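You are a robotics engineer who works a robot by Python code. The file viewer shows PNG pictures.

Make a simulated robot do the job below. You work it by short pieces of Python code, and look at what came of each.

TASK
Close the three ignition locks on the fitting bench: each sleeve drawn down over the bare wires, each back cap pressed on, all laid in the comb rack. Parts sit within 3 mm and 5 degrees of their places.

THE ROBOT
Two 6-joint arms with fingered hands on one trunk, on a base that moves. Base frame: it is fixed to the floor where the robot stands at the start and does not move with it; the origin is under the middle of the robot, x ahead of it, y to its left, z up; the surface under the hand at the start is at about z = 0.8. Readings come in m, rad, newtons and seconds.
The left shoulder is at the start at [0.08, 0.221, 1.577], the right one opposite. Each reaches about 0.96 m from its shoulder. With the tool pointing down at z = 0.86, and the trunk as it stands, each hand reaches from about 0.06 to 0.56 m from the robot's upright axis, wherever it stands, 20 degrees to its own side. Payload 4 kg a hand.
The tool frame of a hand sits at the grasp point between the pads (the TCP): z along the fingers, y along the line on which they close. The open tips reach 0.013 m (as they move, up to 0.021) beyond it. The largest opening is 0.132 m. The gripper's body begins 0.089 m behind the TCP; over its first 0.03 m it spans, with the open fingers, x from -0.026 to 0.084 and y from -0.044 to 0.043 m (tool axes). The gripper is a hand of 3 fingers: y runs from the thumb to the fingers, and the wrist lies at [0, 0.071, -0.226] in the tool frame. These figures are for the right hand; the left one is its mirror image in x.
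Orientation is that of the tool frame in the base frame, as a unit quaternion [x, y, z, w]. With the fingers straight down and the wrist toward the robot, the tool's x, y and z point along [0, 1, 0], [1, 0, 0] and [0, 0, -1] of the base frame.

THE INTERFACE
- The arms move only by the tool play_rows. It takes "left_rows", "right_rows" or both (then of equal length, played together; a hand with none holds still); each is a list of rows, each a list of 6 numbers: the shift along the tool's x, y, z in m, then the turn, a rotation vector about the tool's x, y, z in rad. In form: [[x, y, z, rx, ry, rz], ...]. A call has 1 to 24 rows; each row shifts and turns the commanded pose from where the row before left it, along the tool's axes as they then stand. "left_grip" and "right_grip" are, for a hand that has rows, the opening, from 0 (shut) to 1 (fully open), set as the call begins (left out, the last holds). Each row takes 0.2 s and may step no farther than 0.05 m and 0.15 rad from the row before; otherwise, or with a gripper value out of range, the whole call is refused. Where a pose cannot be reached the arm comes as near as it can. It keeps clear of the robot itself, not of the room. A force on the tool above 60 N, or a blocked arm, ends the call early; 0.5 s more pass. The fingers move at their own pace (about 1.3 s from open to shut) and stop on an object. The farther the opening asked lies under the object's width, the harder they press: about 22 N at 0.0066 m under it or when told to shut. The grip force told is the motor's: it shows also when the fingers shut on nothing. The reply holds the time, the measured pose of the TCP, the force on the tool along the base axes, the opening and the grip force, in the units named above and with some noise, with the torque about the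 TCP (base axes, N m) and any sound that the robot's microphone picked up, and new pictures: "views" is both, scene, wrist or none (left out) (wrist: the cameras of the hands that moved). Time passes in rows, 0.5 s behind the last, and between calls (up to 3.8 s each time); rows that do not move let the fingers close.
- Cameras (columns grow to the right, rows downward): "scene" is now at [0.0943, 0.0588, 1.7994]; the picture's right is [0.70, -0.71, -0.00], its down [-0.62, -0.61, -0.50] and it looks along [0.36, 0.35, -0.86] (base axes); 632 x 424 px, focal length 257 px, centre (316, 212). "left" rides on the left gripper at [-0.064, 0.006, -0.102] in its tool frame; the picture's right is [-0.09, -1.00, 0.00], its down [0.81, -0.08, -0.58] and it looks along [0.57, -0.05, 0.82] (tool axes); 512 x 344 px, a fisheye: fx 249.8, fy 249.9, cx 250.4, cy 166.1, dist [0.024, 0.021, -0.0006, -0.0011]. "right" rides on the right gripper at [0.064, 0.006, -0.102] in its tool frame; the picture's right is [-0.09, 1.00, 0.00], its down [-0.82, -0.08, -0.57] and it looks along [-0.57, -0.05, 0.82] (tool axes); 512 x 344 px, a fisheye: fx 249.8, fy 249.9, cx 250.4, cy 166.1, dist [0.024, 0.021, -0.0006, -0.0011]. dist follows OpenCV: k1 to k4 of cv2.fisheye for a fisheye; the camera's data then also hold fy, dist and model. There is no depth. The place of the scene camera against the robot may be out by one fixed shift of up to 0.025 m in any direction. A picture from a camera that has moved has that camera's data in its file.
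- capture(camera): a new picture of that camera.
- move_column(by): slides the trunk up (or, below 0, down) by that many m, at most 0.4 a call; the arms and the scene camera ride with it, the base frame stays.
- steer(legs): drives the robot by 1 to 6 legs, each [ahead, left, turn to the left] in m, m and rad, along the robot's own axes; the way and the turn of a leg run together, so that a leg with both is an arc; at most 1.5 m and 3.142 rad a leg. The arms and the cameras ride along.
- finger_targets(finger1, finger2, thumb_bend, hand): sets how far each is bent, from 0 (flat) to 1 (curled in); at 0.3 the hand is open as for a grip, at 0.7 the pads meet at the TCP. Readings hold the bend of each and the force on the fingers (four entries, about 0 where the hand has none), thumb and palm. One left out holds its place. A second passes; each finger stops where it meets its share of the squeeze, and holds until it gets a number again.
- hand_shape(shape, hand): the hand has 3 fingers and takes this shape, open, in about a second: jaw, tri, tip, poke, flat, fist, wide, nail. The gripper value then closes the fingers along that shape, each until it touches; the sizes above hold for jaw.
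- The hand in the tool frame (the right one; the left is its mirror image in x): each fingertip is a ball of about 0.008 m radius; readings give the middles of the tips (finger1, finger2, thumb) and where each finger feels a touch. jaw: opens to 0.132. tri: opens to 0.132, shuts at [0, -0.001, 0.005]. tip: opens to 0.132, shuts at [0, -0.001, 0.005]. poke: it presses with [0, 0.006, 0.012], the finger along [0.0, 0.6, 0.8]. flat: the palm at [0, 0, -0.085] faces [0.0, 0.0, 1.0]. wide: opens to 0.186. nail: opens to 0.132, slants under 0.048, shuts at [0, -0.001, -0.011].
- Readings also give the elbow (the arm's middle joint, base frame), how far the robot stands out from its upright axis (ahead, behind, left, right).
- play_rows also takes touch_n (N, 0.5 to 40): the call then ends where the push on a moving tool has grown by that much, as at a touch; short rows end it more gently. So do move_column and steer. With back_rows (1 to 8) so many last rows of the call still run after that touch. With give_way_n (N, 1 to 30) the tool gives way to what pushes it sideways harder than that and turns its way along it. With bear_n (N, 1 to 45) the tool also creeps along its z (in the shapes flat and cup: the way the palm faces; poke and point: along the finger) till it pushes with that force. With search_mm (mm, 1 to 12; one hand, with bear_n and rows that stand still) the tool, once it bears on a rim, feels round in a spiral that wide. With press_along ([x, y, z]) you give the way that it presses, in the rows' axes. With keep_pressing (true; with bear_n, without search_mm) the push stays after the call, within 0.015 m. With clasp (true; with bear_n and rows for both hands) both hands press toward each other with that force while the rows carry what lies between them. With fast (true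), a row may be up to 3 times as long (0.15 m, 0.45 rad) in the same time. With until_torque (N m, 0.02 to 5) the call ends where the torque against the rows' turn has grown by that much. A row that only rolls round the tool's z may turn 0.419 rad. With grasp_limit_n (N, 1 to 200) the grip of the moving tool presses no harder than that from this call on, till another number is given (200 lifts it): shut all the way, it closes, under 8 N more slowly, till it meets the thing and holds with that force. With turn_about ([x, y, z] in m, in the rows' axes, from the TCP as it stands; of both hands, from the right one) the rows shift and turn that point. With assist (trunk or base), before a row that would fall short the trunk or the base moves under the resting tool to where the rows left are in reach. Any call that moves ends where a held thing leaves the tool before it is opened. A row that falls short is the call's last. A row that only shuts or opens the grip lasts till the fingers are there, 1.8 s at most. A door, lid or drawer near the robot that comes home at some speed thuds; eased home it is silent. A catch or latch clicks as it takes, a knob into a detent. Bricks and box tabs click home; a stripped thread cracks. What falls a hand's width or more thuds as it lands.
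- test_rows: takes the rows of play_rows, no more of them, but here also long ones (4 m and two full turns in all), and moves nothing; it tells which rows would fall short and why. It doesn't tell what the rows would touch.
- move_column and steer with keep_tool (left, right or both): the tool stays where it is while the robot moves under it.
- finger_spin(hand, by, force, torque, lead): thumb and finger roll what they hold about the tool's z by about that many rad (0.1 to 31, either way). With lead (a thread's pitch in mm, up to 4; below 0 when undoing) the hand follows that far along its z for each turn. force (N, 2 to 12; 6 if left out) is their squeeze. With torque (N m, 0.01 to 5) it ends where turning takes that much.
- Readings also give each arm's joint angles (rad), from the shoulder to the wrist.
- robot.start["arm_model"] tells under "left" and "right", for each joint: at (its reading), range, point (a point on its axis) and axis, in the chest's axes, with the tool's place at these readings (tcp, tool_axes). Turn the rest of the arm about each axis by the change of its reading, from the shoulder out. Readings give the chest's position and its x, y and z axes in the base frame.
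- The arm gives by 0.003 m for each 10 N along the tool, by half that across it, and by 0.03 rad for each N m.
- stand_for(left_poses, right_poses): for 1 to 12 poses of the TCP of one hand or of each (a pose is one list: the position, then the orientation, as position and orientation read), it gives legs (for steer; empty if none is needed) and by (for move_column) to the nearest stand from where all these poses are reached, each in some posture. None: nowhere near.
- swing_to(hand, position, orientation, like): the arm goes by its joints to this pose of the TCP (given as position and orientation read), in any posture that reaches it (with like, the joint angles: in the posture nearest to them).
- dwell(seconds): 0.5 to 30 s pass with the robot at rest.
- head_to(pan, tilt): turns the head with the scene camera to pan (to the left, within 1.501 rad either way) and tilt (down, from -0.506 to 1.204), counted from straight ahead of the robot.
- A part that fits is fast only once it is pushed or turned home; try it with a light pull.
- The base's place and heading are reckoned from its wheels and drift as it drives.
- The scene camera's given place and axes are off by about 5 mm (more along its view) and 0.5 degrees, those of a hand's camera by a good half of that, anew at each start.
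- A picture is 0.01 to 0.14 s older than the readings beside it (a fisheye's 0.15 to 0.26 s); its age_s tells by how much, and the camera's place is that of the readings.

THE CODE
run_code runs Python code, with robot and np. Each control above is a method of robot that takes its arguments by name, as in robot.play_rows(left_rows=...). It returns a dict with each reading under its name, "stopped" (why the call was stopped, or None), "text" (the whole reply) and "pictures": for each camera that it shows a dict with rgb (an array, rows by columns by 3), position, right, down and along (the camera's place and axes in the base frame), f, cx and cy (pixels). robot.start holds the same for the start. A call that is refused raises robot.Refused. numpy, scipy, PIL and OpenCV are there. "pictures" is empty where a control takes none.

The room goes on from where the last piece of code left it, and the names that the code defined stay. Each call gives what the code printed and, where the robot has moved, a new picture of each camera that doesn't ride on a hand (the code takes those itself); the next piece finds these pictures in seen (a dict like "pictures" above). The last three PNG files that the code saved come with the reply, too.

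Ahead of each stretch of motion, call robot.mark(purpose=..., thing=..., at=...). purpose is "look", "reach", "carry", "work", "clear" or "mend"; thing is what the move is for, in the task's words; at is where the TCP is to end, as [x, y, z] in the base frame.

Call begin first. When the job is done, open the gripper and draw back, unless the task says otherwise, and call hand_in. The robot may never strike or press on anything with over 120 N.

Request:
begin()

```text
The code runs in /workdir/runs/start0.
clock: 0.0
left_position: [0.7285, 0.2215, 1.0448]
left_orientation: [0.685, 0.685, 0.174, 0.175]
left_wrist_force: [-0.5, -0.4, 0.3]
left_torque: [-0.01, -0.02, -0.04]
left_finger_gap: 0.1318
left_grip_force: 0.0
left_shape: jaw
left_bend: [0.3, 0.3, 0.3]
left_finger forces: [0.0, 0.0, 0.0, 0.1, 0.0, 0.0]
left_fingertips: [[-0.012, 0.0746, 0.0056], [0.0117, 0.0748, 0.0052], [0.0006, -0.0751, 0.0051]]
left_joint angles: [0.0, 0.641, 0.0, 0.988, 0.0, -1.824, 0.0]
left_elbow: [0.3313, 0.222, 1.2987]
right_position: [0.5656, 0.0543, 1.0085]
right_orientation: [0.708, 0.706, -0.001, 0.0]
right_wrist_force: [-0.6, 0.1, -0.1]
right_torque: [0.0, 0.02, 0.03]
right_finger_gap: 0.1319
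right_grip_force: 0.2
right_shape: jaw
right_bend: [0.3, 0.3, 0.3]
right_finger forces: [0.1, 0.0, 0.0, 0.1, 0.1, 0.0]
right_fingertips: [[0.0115, 0.0746, 0.0043], [-0.0117, 0.0742, 0.0061], [-0.0008, -0.075, 0.0048]]
right_joint angles: [-0.463, 0.759, 0.0, 0.641, 0.323, -2.021, 0.511]
right_elbow: [0.3382, -0.0931, 1.3297]
trunk travel left (down, up): [-0.83, 0.01]
robot x, y, heading: [0.0018, 0.0049, -0.005]
stands out: [0.807, 0.29, 0.294, 0.316]
chest position: [0.0057, 0.0021, 1.5774]
chest axes: [[1.0, 0.0, -0.0035], [0.0, 1.0, -0.0008], [0.0035, 0.0008, 1.0]]
head pan, tilt: [0.78, 1.04]
at 0 s; pictures: scene
```

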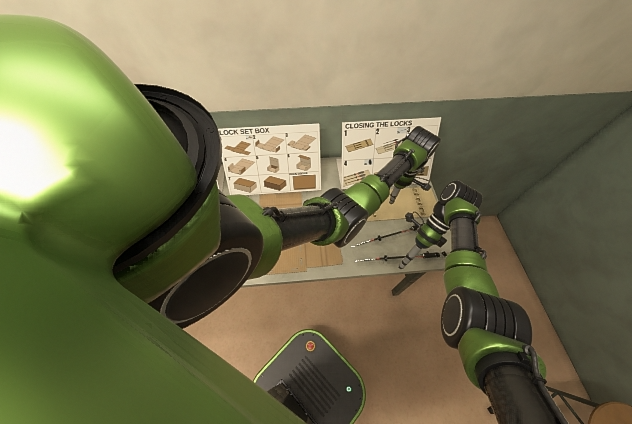

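```python
from PIL import Image
import json
print(robot.start.keys())
print(robot.start['arm_model'])
def save(p,name,scale=2):
    im=Image.fromarray(p['rgb']); im=im.resize((im.width*scale,im.height*scale),Image.LANCZOS); im.save(name)
for c in ['scene','left','right']:
    r=robot.capture(camera=c)
    p=r['pictures'][c]
    print(c,{k:v for k,v in p.items() if k!='rgb'})
    save(p,c+'.png',3 if c=='scene' else 2)
```

```text
dict_keys(['stopped', 'text', 'clock', 'left_position', 'left_orientation', 'left_wrist_force', 'left_torque', 'left_finger_gap', 'left_grip_force', 'left_shape', 'left_bend', 'left_finger forces', 'left_fingertips', 'left_joint angles', 'left_elbow', 'right_position', 'right_orientation', 'right_wrist_force', 'right_torque', 'right_finger_gap', 'right_grip_force', 'right_shape', 'right_bend', 'right_finger forces', 'right_fingertips', 'right_joint angles', 'right_elbow', 'trunk travel left (down, up)', 'robot x, y, heading', 'stands out', 'chest position', 'chest axes', 'head pan, tilt', 'pictures', 'arm_model'])
{'left': {'at': [0.0, 0.64019, 0.0, 0.98821, 0.0, -1.82404, 0.00017], 'range': [[-1.8675, 1.8675], [-1.15192, 2.16421], [0.0, 0.0], [0.03491, 2.56563], [-2.86234, 2.86234], [-2.00713, 2.00713], [-3.00197, 3.00197]], 'point': [[0.074, 0.2195, 0.1042], [0.0744, 0.2196, 0.0006], [0.1419, 0.2196, -0.0894], [0.3298, 0.2198, -0.2766], [0.4414, 0.2198, -0.3078], [0.6735, 0.2198, -0.2936], [0.6602, 0.2199, -0.3623]], 'axis': [[-0.0035, -0.0008, 1.0], [0.0, -1.0, -0.0008], [0.0, 0.0, 0.0], [0.0, -1.0, -0.0008], [-0.9981, 0.0, -0.0611], [0.0, -1.0, -0.0008], [0.191, -0.0008, 0.9816]], 'slides': [False, False, False, False, False, False, False], 'tcp': [0.721, 0.22, -0.5252], 'tool_axes': [[-0.0003, 1.0, 0.0008], [0.8747, -0.0002, 0.4847], [0.4847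, 0.0008, -0.8747]]}, 'right': {'at': [-0.46269, 0.75974, 0.0, 0.64141, 0.32341, -2.02179, 0.51068], 'range': [[-1.8675, 1.8675], [-1.15192, 2.16421], [0.0, 0.0], [0.03491, 2.56563], [-2.86234, 2.86234], [-2.00713, 2.00713], [-3.00197, 3.00197]], 'point': [[0.074, -0.2222, 0.1038], [0.0744, -0.2221, 0.0002], [0.144, -0.1874, -0.0811], [0.331, -0.0943, -0.2445], [0.422, -0.049, -0.3], [0.6273, 0.0534, -0.3385], [0.5826, 0.0534, -0.3923]], 'axis': [[0.0035, 0.0008, -1.0], [0.4464, -0.8948, 0.0009], [0.0, 0.0, 0.0], [0.4464, -0.8948, 0.0009], [0.8826, 0.4401, -0.1653], [0.3764, -0.8721, -0.3126], [-0.6383, 0.0005, -0.7698]], 'slides': [False, False, False, False, False, False, False], 'tcp': [0.5579, 0.0535, -0.5645], 'tool_axes': [[-0.0001, 1.0, 0.0006], [1.0, 0.0001, 0.0059], [0.0059, 0.0006, -1.0]]}}
scene {'position': array([0.0943, 0.0588, 1.7994]), 'right': array([ 0.7033, -0.7109, -0.0019]), 'down': array([-0.6151, -0.6072, -0.503 ]), 'along': array([ 0.3564,  0.3549, -0.8643]), 'f': 257.2, 'cx': 316.0, 'cy': 212.0, 'age_s': 0.107}
left {'position': array([0.6858, 0.1587, 1.1396]), 'right': array([-0.8741, -0.0948, -0.4764]), 'down': array([-0.3436,  0.814 ,  0.4683]), 'along': array([ 0.3433,  0.573 , -0.7441]), 'f': 249.8, 'cx': 250.4, 'cy': 166.1, 'fy': 249.9, 'dist': array([ 0.024 ,  0.021 , -0.0006, -0.0011]), 'model': 'fisheye', 'age_s': 0.226}
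right {'position': array([0.5708, 0.1188, 1.1095]), 'right': array([ 0.9956, -0.0933, -0.0025]), 'down': array([-0.0749, -0.8143,  0.5756]), 'along': array([-0.0558, -0.5729, -0.8178]), 'f': 249.8, 'cx': 250.4, 'cy': 166.1, 'fy': 249.9, 'dist': array([ 0.024 ,  0.021 , -0.0006, -0.0011]), 'model': 'fisheye', 'age_s': 0.216}
at 0 s; pictures: scene.png, left.png, right.png
```

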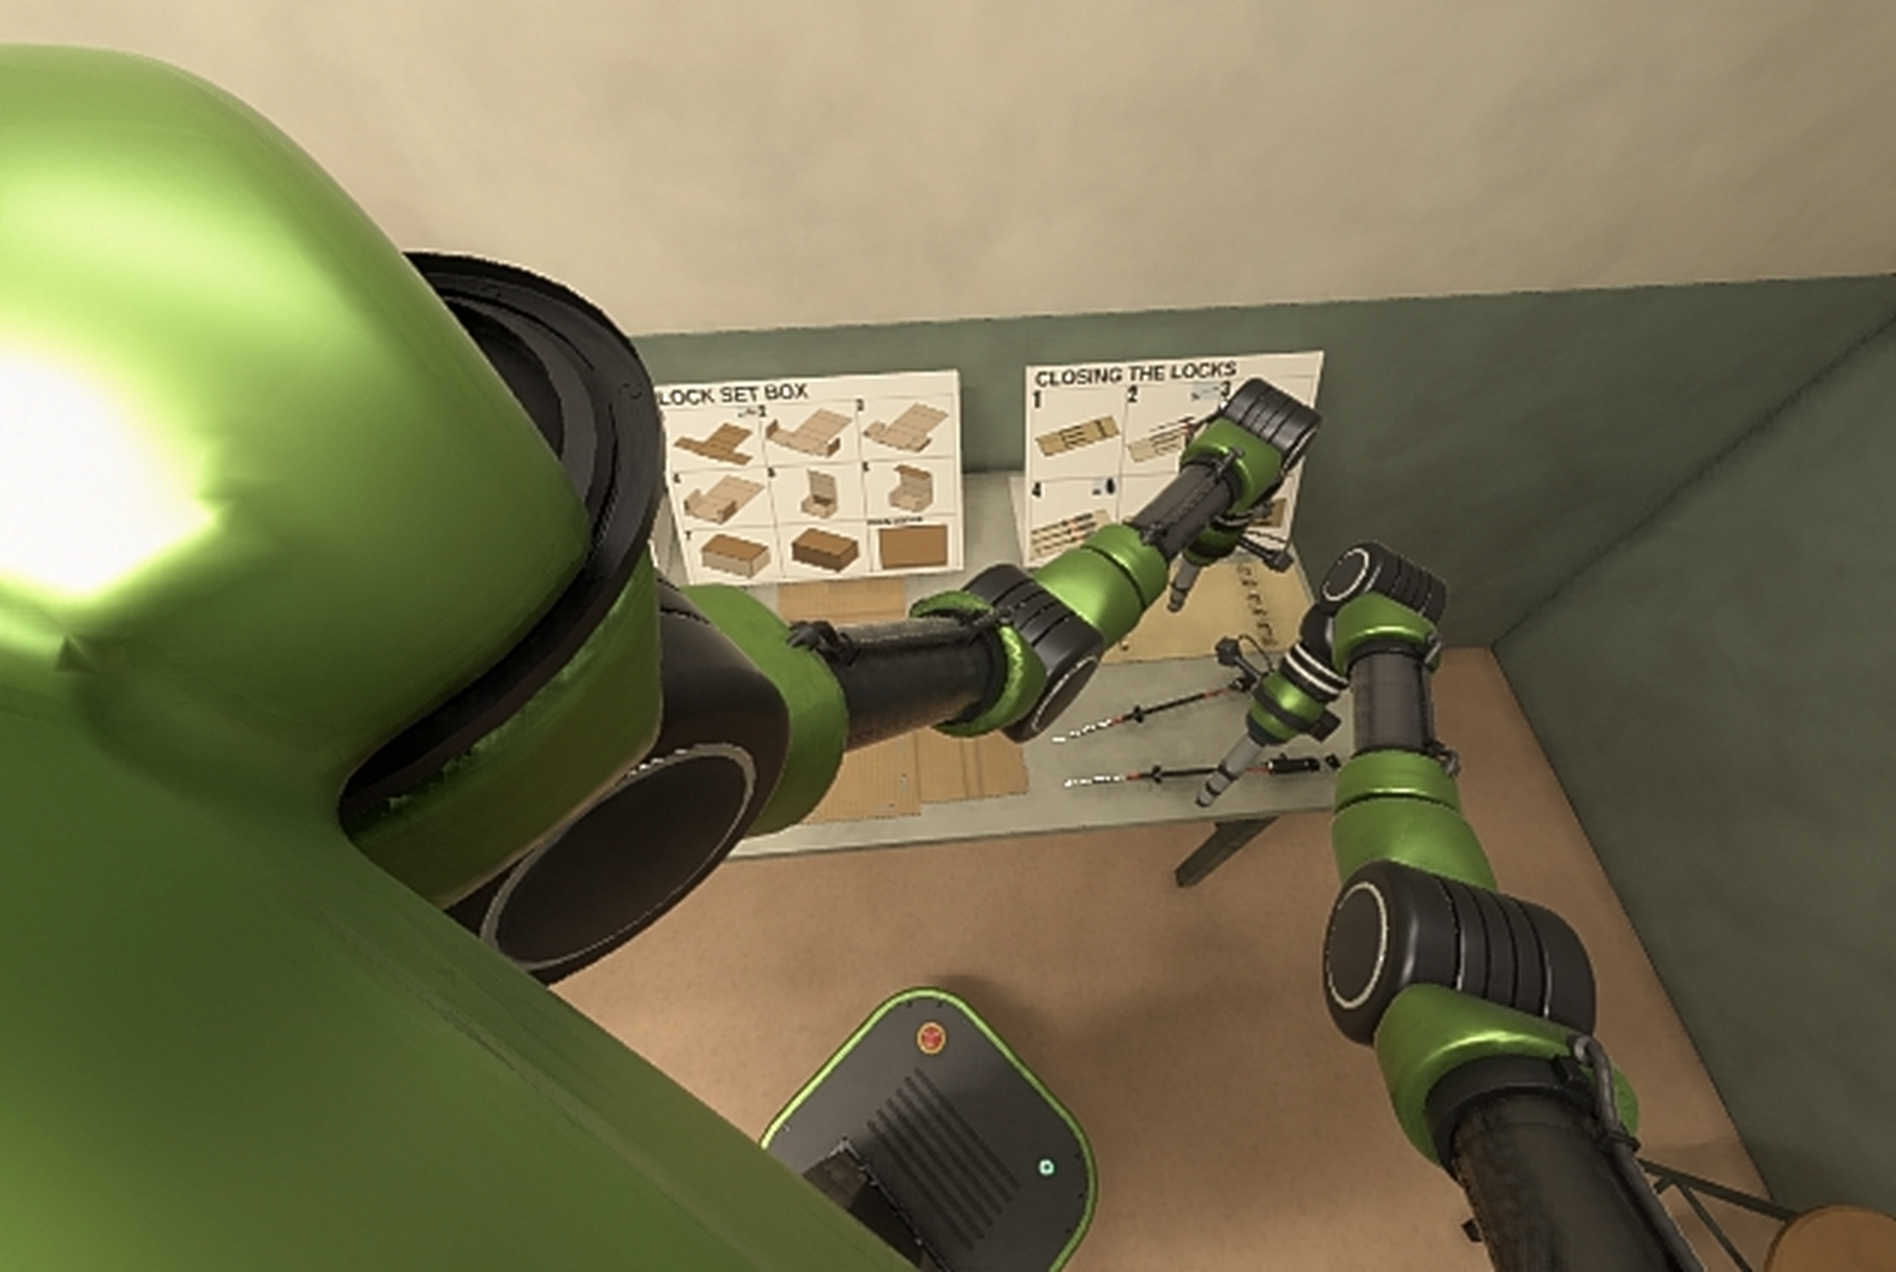

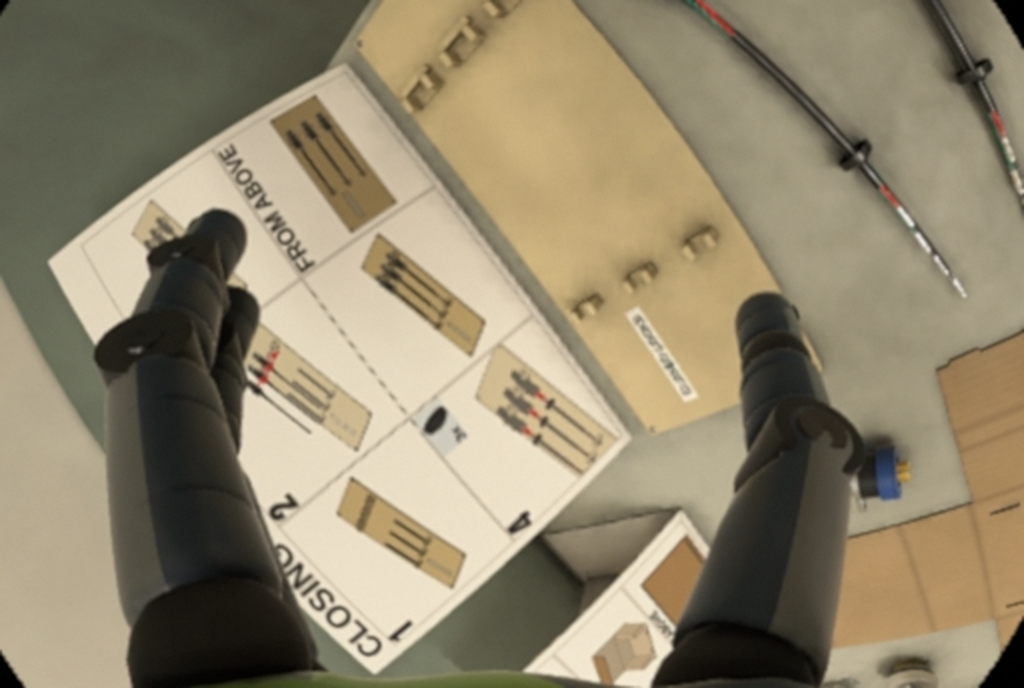

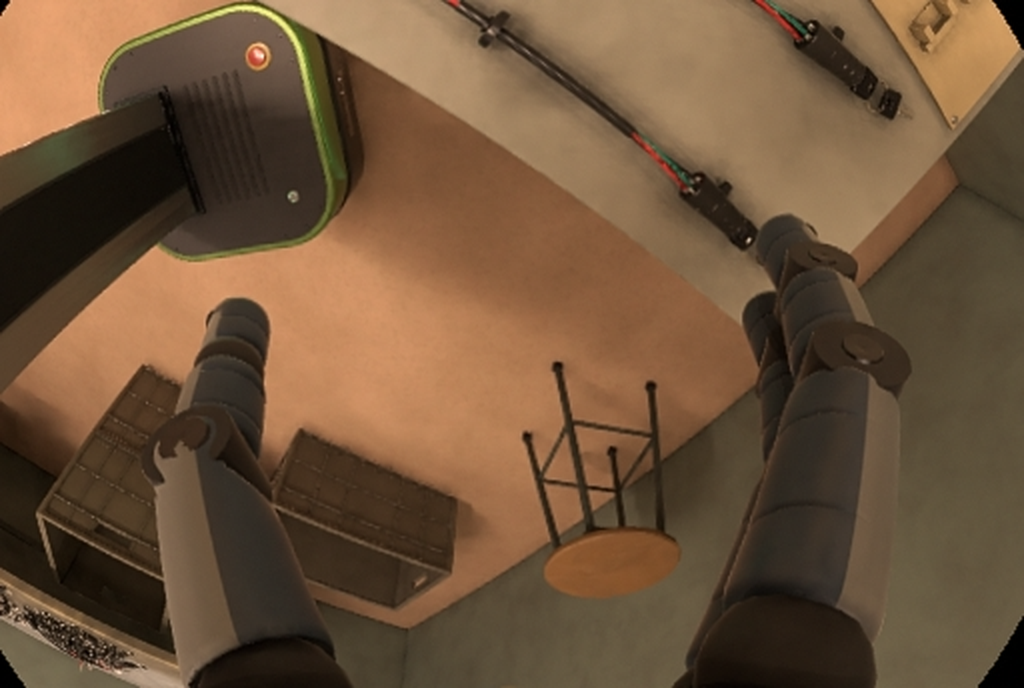

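```python
import cv2
from scipy.spatial.transform import Rotation as Rot
def proj(p,P):
    P=np.asarray(P,float); d=P-p['position']
    x=d@p['right']; y=d@p['down']; z=d@p['along']
    if p.get('model')=='fisheye':
        r=np.hypot(x,y); th=np.arctan2(r,z); k=p['dist']
        td=th*(1+k[0]*th**2+k[1]*th**4+k[2]*th**6+k[3]*th**8)
        s=td/np.maximum(r,1e-9)
        return np.stack([p['cx']+p['f']*x*s,p['cy']+p['fy']*y*s],-1)
    z=np.where(z>1e-3,z,1e-3)
    return np.stack([p['cx']+p['f']*x/z,p['cy']+p['f']*y/z],-1)
def ray(p,u,v):
    if p.get('model')=='fisheye':
        a=(u-p['cx'])/p['f']; b=(v-p['cy'])/p['fy']; td=np.hypot(a,b); th=td; k=p['dist']
        for i in range(20):
            th=td/(1+k[0]*th**2+k[1]*th**4+k[2]*th**6+k[3]*th**8)
        s=np.sin(th)/max(td,1e-9); d=a*s*p['right']+b*s*p['down']+np.cos(th)*p['along']
    else:
        d=(u-p['cx'])/p['f']*p['right']+(v-p['cy'])/p['f']*p['down']+p['along']
    return d/np.linalg.norm(d)
def hit(p,u,v,z=0.8):
    d=ray(p,u,v); return p['position']+d*(z-p['position'][2])/d[2]
def tri(obs):
    A=np.zeros((3,3)); b=np.zeros(3)
    for p,u,v in obs:
        d=ray(p,u,v); M=np.eye(3)-np.outer(d,d); A+=M; b+=M@p['position']
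    X=np.linalg.solve(A,b)
    return X,[np.round(proj(p,X)-[u,v],1) for p,u,v in obs]
def rectify(p,O,ex,ey,w,h,res):
    # O top-left corner; ex right; ey down
    jj,ii=np.meshgrid(np.arange(int(w/res)),np.arange(int(h/res)))
    P=np.asarray(O)+jj[...,None]*res*np.asarray(ex)+ii[...,None]*res*np.asarray(ey)
    uv=proj(p,P).astype(np.float32)
    return cv2.remap(p['rgb'],uv[...,0],uv[...,1],cv2.INTER_CUBIC)
def view(p,direction,up,f=1000,w=1200,h=900):
    a=np.asarray(direction,float); a/=np.linalg.norm(a); r=np.cross(a,up); r/=np.linalg.norm(r); d=np.cross(a,r)
    jj,ii=np.meshgrid(np.arange(w)-w/2,np.arange(h)-h/2)
    P=p['position']+a+jj[...,None]/f*r+ii[...,None]/f*d
    uv=proj(p,P).astype(np.float32)
    return cv2.remap(p['rgb'],uv[...,0],uv[...,1],cv2.INTER_CUBIC)
pics0={}
for c in ['scene','left','right']:
    L=[robot.capture(camera=c)['pictures'][c] for i in range(6)]
    p=dict(L[-1]); p['rgb']=np.mean([q['rgb'] for q in L],0).astype(np.uint8); pics0[c]=p
s=pics0['scene']
for n,(u,v) in dict(e1=(735/3,858/3),e2=(1330/3,808/3),rack1=(1100/3,663/3),rack2=(1300/3,654/3),c1=(1030/3,565/3),c2=(1290/3,555/3)).items():
    print(n,hit(s,u,v))
Image.fromarray(view(pics0['left'],ray(pics0['left'],165,185),[0,0,1],f=900,w=1500,h=1200)).save('card.png')
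```

```text
e1 [0.07971416 0.43184881 0.8       ]
e2 [ 0.67456551 -0.07658686  0.8       ]
rack1 [0.63056974 0.27811253 0.8       ]
rack2 [0.84979593 0.07752084 0.8       ]
c1 [0.69004415 0.46825355 0.8       ]
c2 [0.9957201  0.18619026 0.8       ]
at 0 s; pictures: card.png
```

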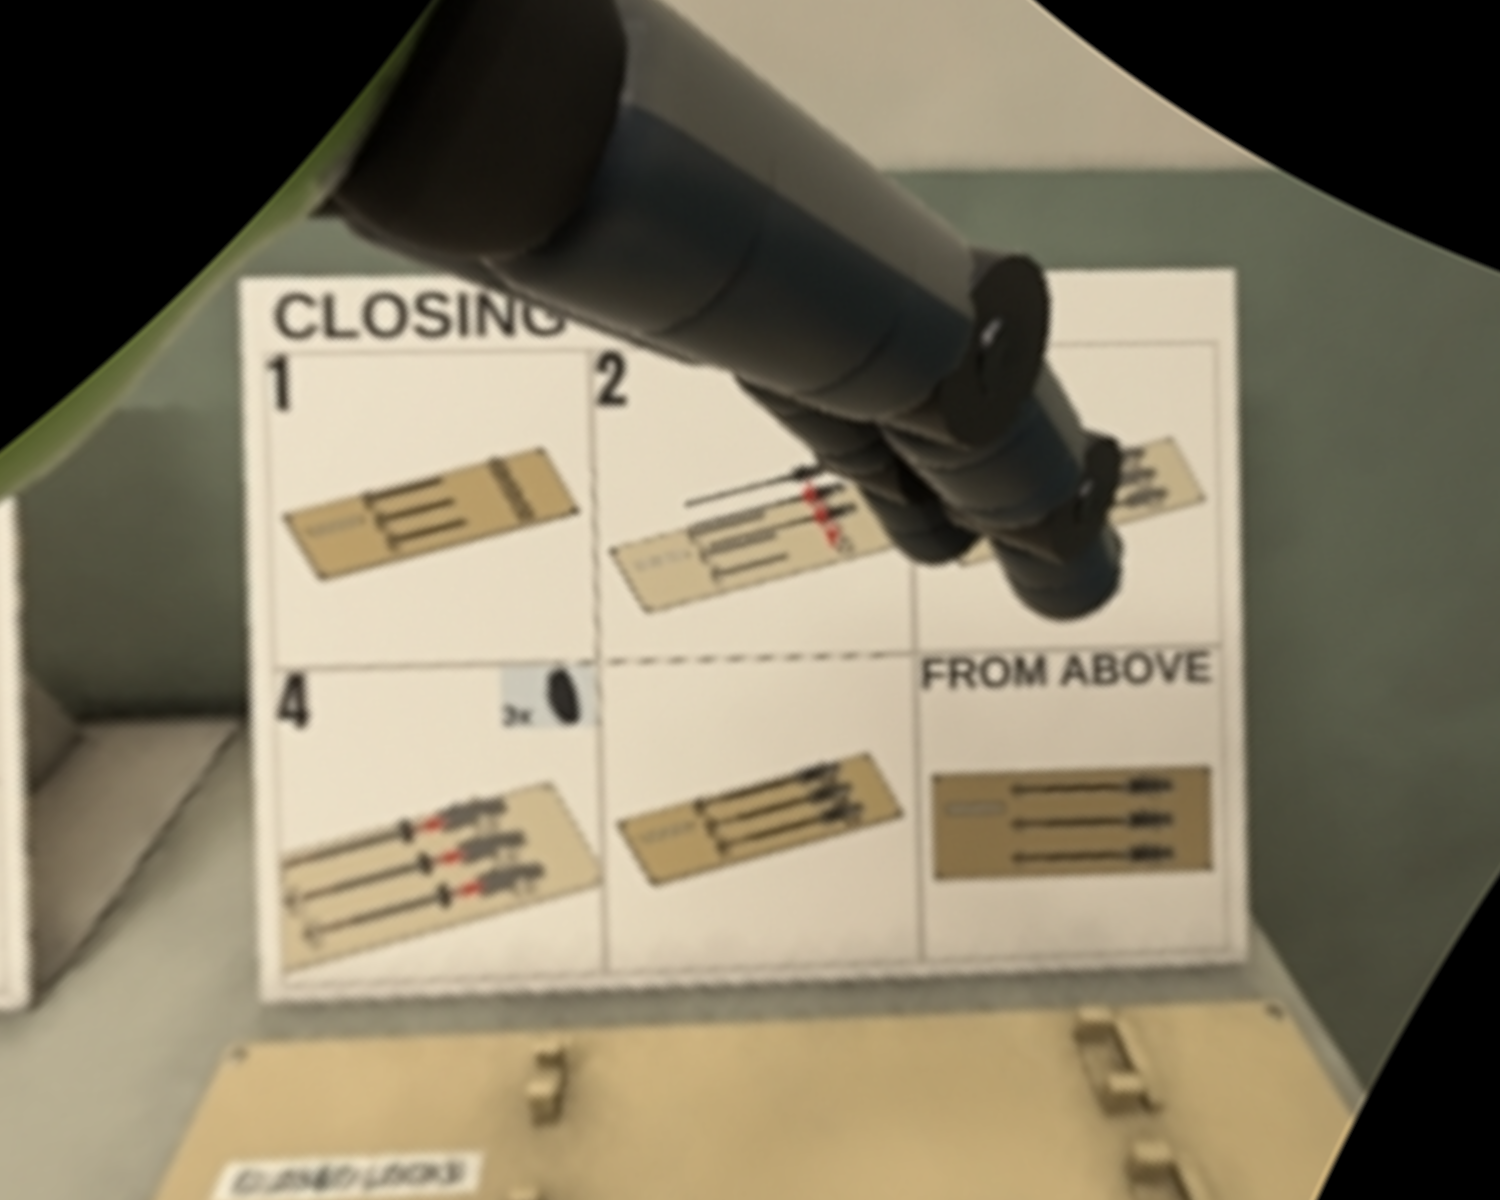

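```python
ang=np.radians(-40.5)
U=np.array([np.cos(ang),np.sin(ang),0]); V=np.array([-np.sin(ang),np.cos(ang),0]); Z=np.array([0,0,1.])
def B(u,v,z): return u*U+v*V+z*Z
def toB(P): P=np.asarray(P); return np.array([P@U,P@V,P[2]])
def top(p,u0,u1,v0,v1,z=0.8,res=0.0005,grid=0.05,name=None):
    im=rectify(p,B(u0,v1,z),U,-V,u1-u0,v1-v0,res).copy()
    if grid:
        for u in np.arange(np.ceil(u0/grid)*grid,u1,grid):
            x=int(round((u-u0)/res)); cv2.line(im,(x,0),(x,12),(0,255,255),1); cv2.putText(im,'%.2f'%u,(x-15,26),0,0.4,(0,255,255),1)
            for v in np.arange(np.ceil(v0/grid)*grid,v1,grid):
                y=int(round((v1-v)/res)); cv2.circle(im,(x,y),1,(0,255,255),-1)
        for v in np.arange(np.ceil(v0/grid)*grid,v1,grid):
            y=int(round((v1-v)/res)); cv2.line(im,(0,y),(12,y),(0,255,255),1); cv2.putText(im,'%.2f'%v,(14,y+4),0,0.4,(0,255,255),1)
    if name: Image.fromarray(im).save(name)
    return im
for c in pics0: top(pics0[c],-0.1,0.7,0.3,0.95,name='t_'+c+'.png',res=0.0006)
print(toB(robot.start['left_position']),toB(robot.start['right_position']))
```

```text
[0.410103   0.64155282 1.0448    ] [0.39482059 0.40861786 1.0085    ]
at 0 s; pictures: t_scene.png, t_left.png, t_right.png
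```

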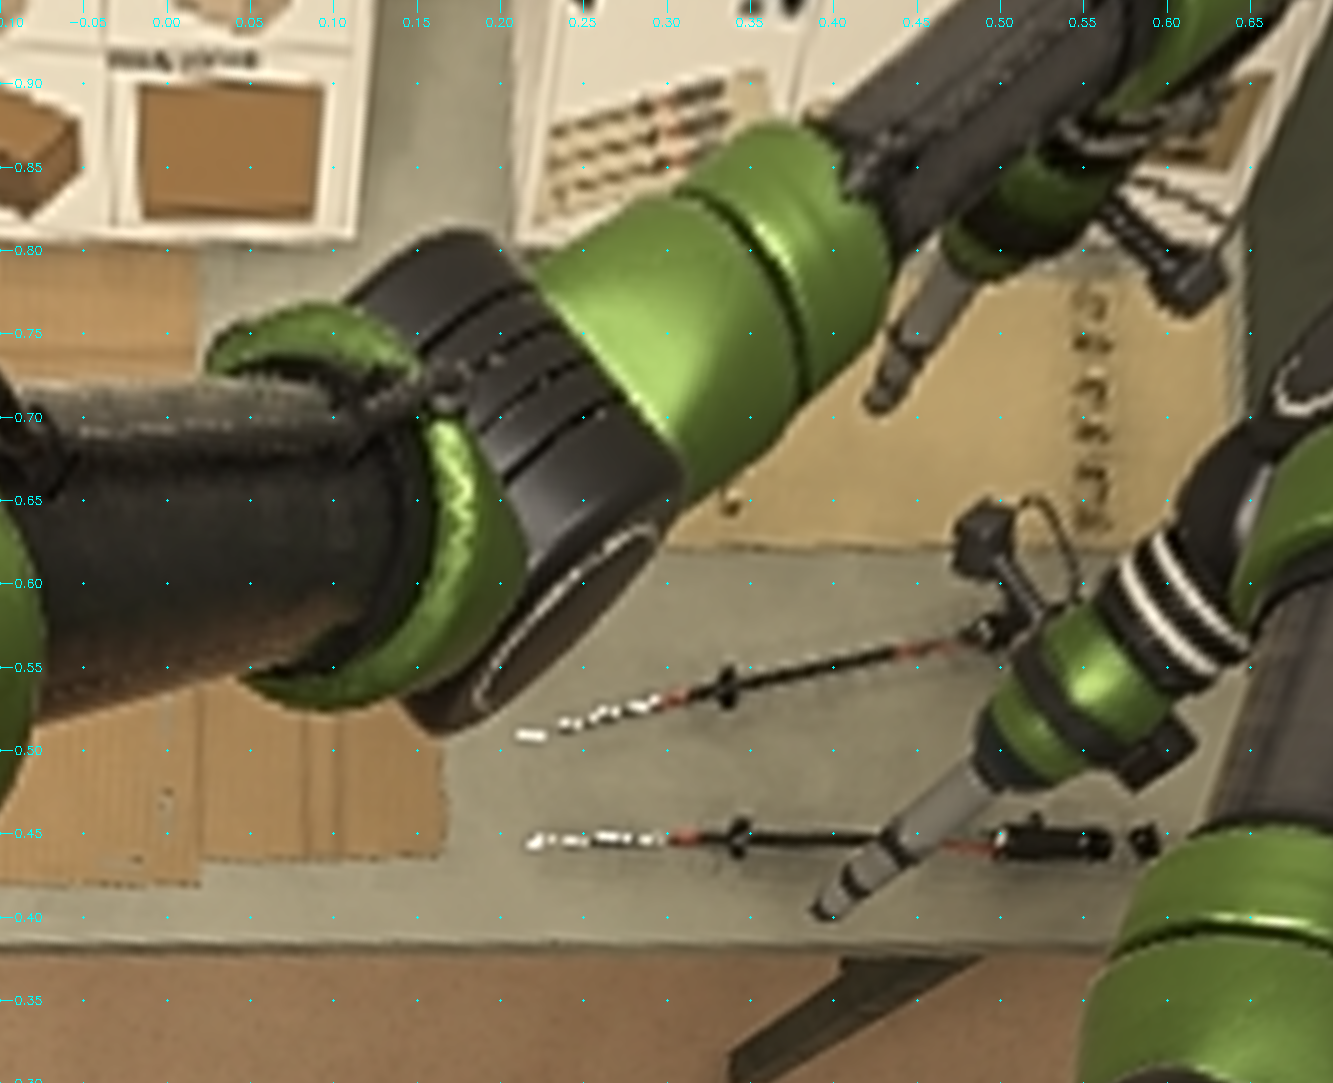

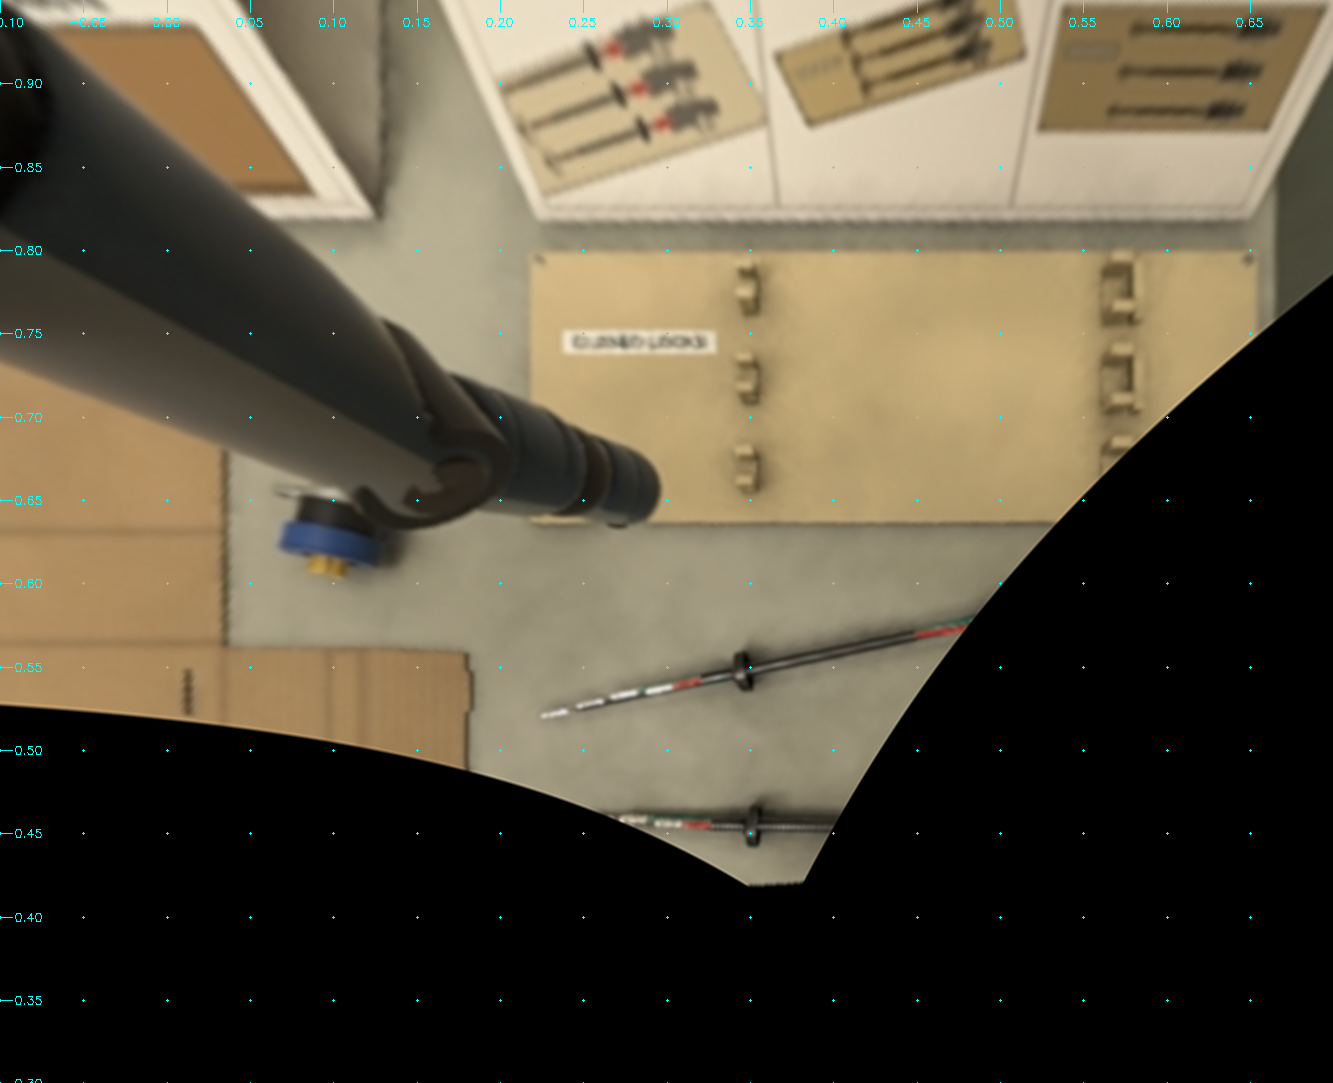

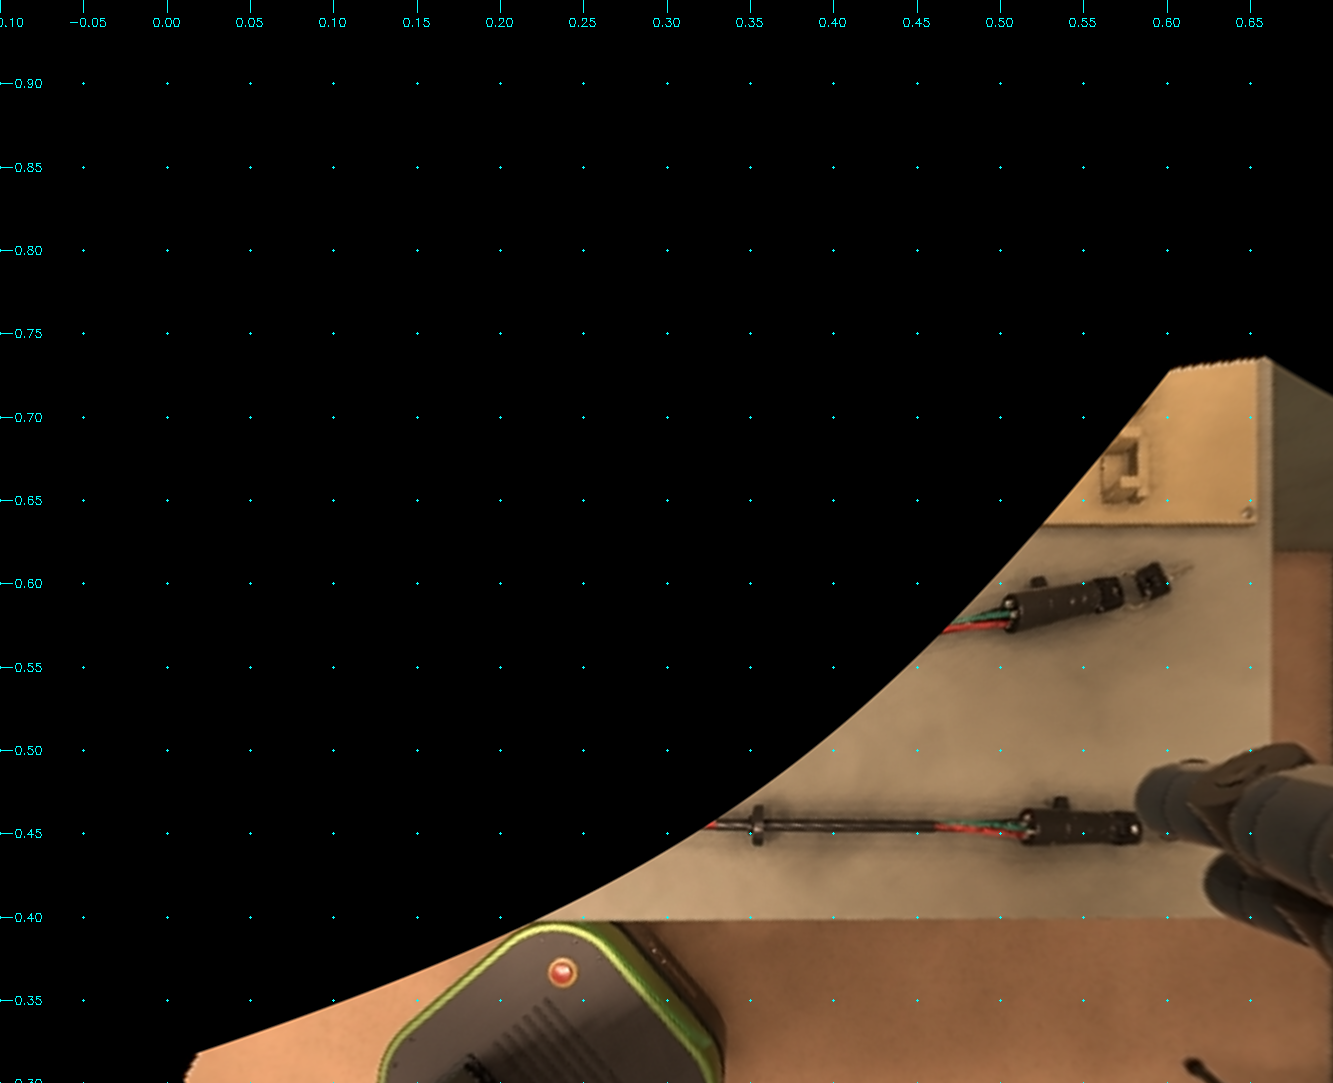

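```python
top(pics0['left'],-0.7,0.7,0.3,1.1,name='t_left.png',res=0.001,grid=0.1)
top(pics0['right'],0.3,0.68,0.40,0.72,name='t_right.png',res=0.00025,z=0.81)
top(pics0['scene'],-0.8,1.2,-0.6,1.1,name='t_scene.png',res=0.0015,grid=0.1,z=0.0)
print(robot.start['text'])
```

```text
clock: 0.0
left_position: [0.7285, 0.2215, 1.0448]
left_orientation: [0.685, 0.685, 0.174, 0.175]
left_wrist_force: [-0.5, -0.4, 0.3]
left_torque: [-0.01, -0.02, -0.04]
left_finger_gap: 0.1318
left_grip_force: 0.0
left_shape: jaw
left_bend: [0.3, 0.3, 0.3]
left_finger forces: [0.0, 0.0, 0.0, 0.1, 0.0, 0.0]
left_fingertips: [[-0.012, 0.0746, 0.0056], [0.0117, 0.0748, 0.0052], [0.0006, -0.0751, 0.0051]]
left_joint angles: [0.0, 0.641, 0.0, 0.988, 0.0, -1.824, 0.0]
left_elbow: [0.3313, 0.222, 1.2987]
right_position: [0.5656, 0.0543, 1.0085]
right_orientation: [0.708, 0.706, -0.001, 0.0]
right_wrist_force: [-0.6, 0.1, -0.1]
right_torque: [0.0, 0.02, 0.03]
right_finger_gap: 0.1319
right_grip_force: 0.2
right_shape: jaw
right_bend: [0.3, 0.3, 0.3]
right_finger forces: [0.1, 0.0, 0.0, 0.1, 0.1, 0.0]
right_fingertips: [[0.0115, 0.0746, 0.0043], [-0.0117, 0.0742, 0.0061], [-0.0008, -0.075, 0.0048]]
right_joint angles: [-0.463, 0.759, 0.0, 0.641, 0.323, -2.021, 0.511]
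right_elbow: [0.3382, -0.0931, 1.3297]
trunk travel left (down, up): [-0.83, 0.01]
robot x, y, heading: [0.0018, 0.0049, -0.005]
stands out: [0.807, 0.29, 0.294, 0.316]
chest position: [0.0057, 0.0021, 1.5774]
chest axes: [[1.0, 0.0, -0.0035], [0.0, 1.0, -0.0008], [0.0035, 0.0008, 1.0]]
head pan, tilt: [0.78, 1.04]
at 0 s; pictures: t_left.png, t_right.png, t_scene.png
```

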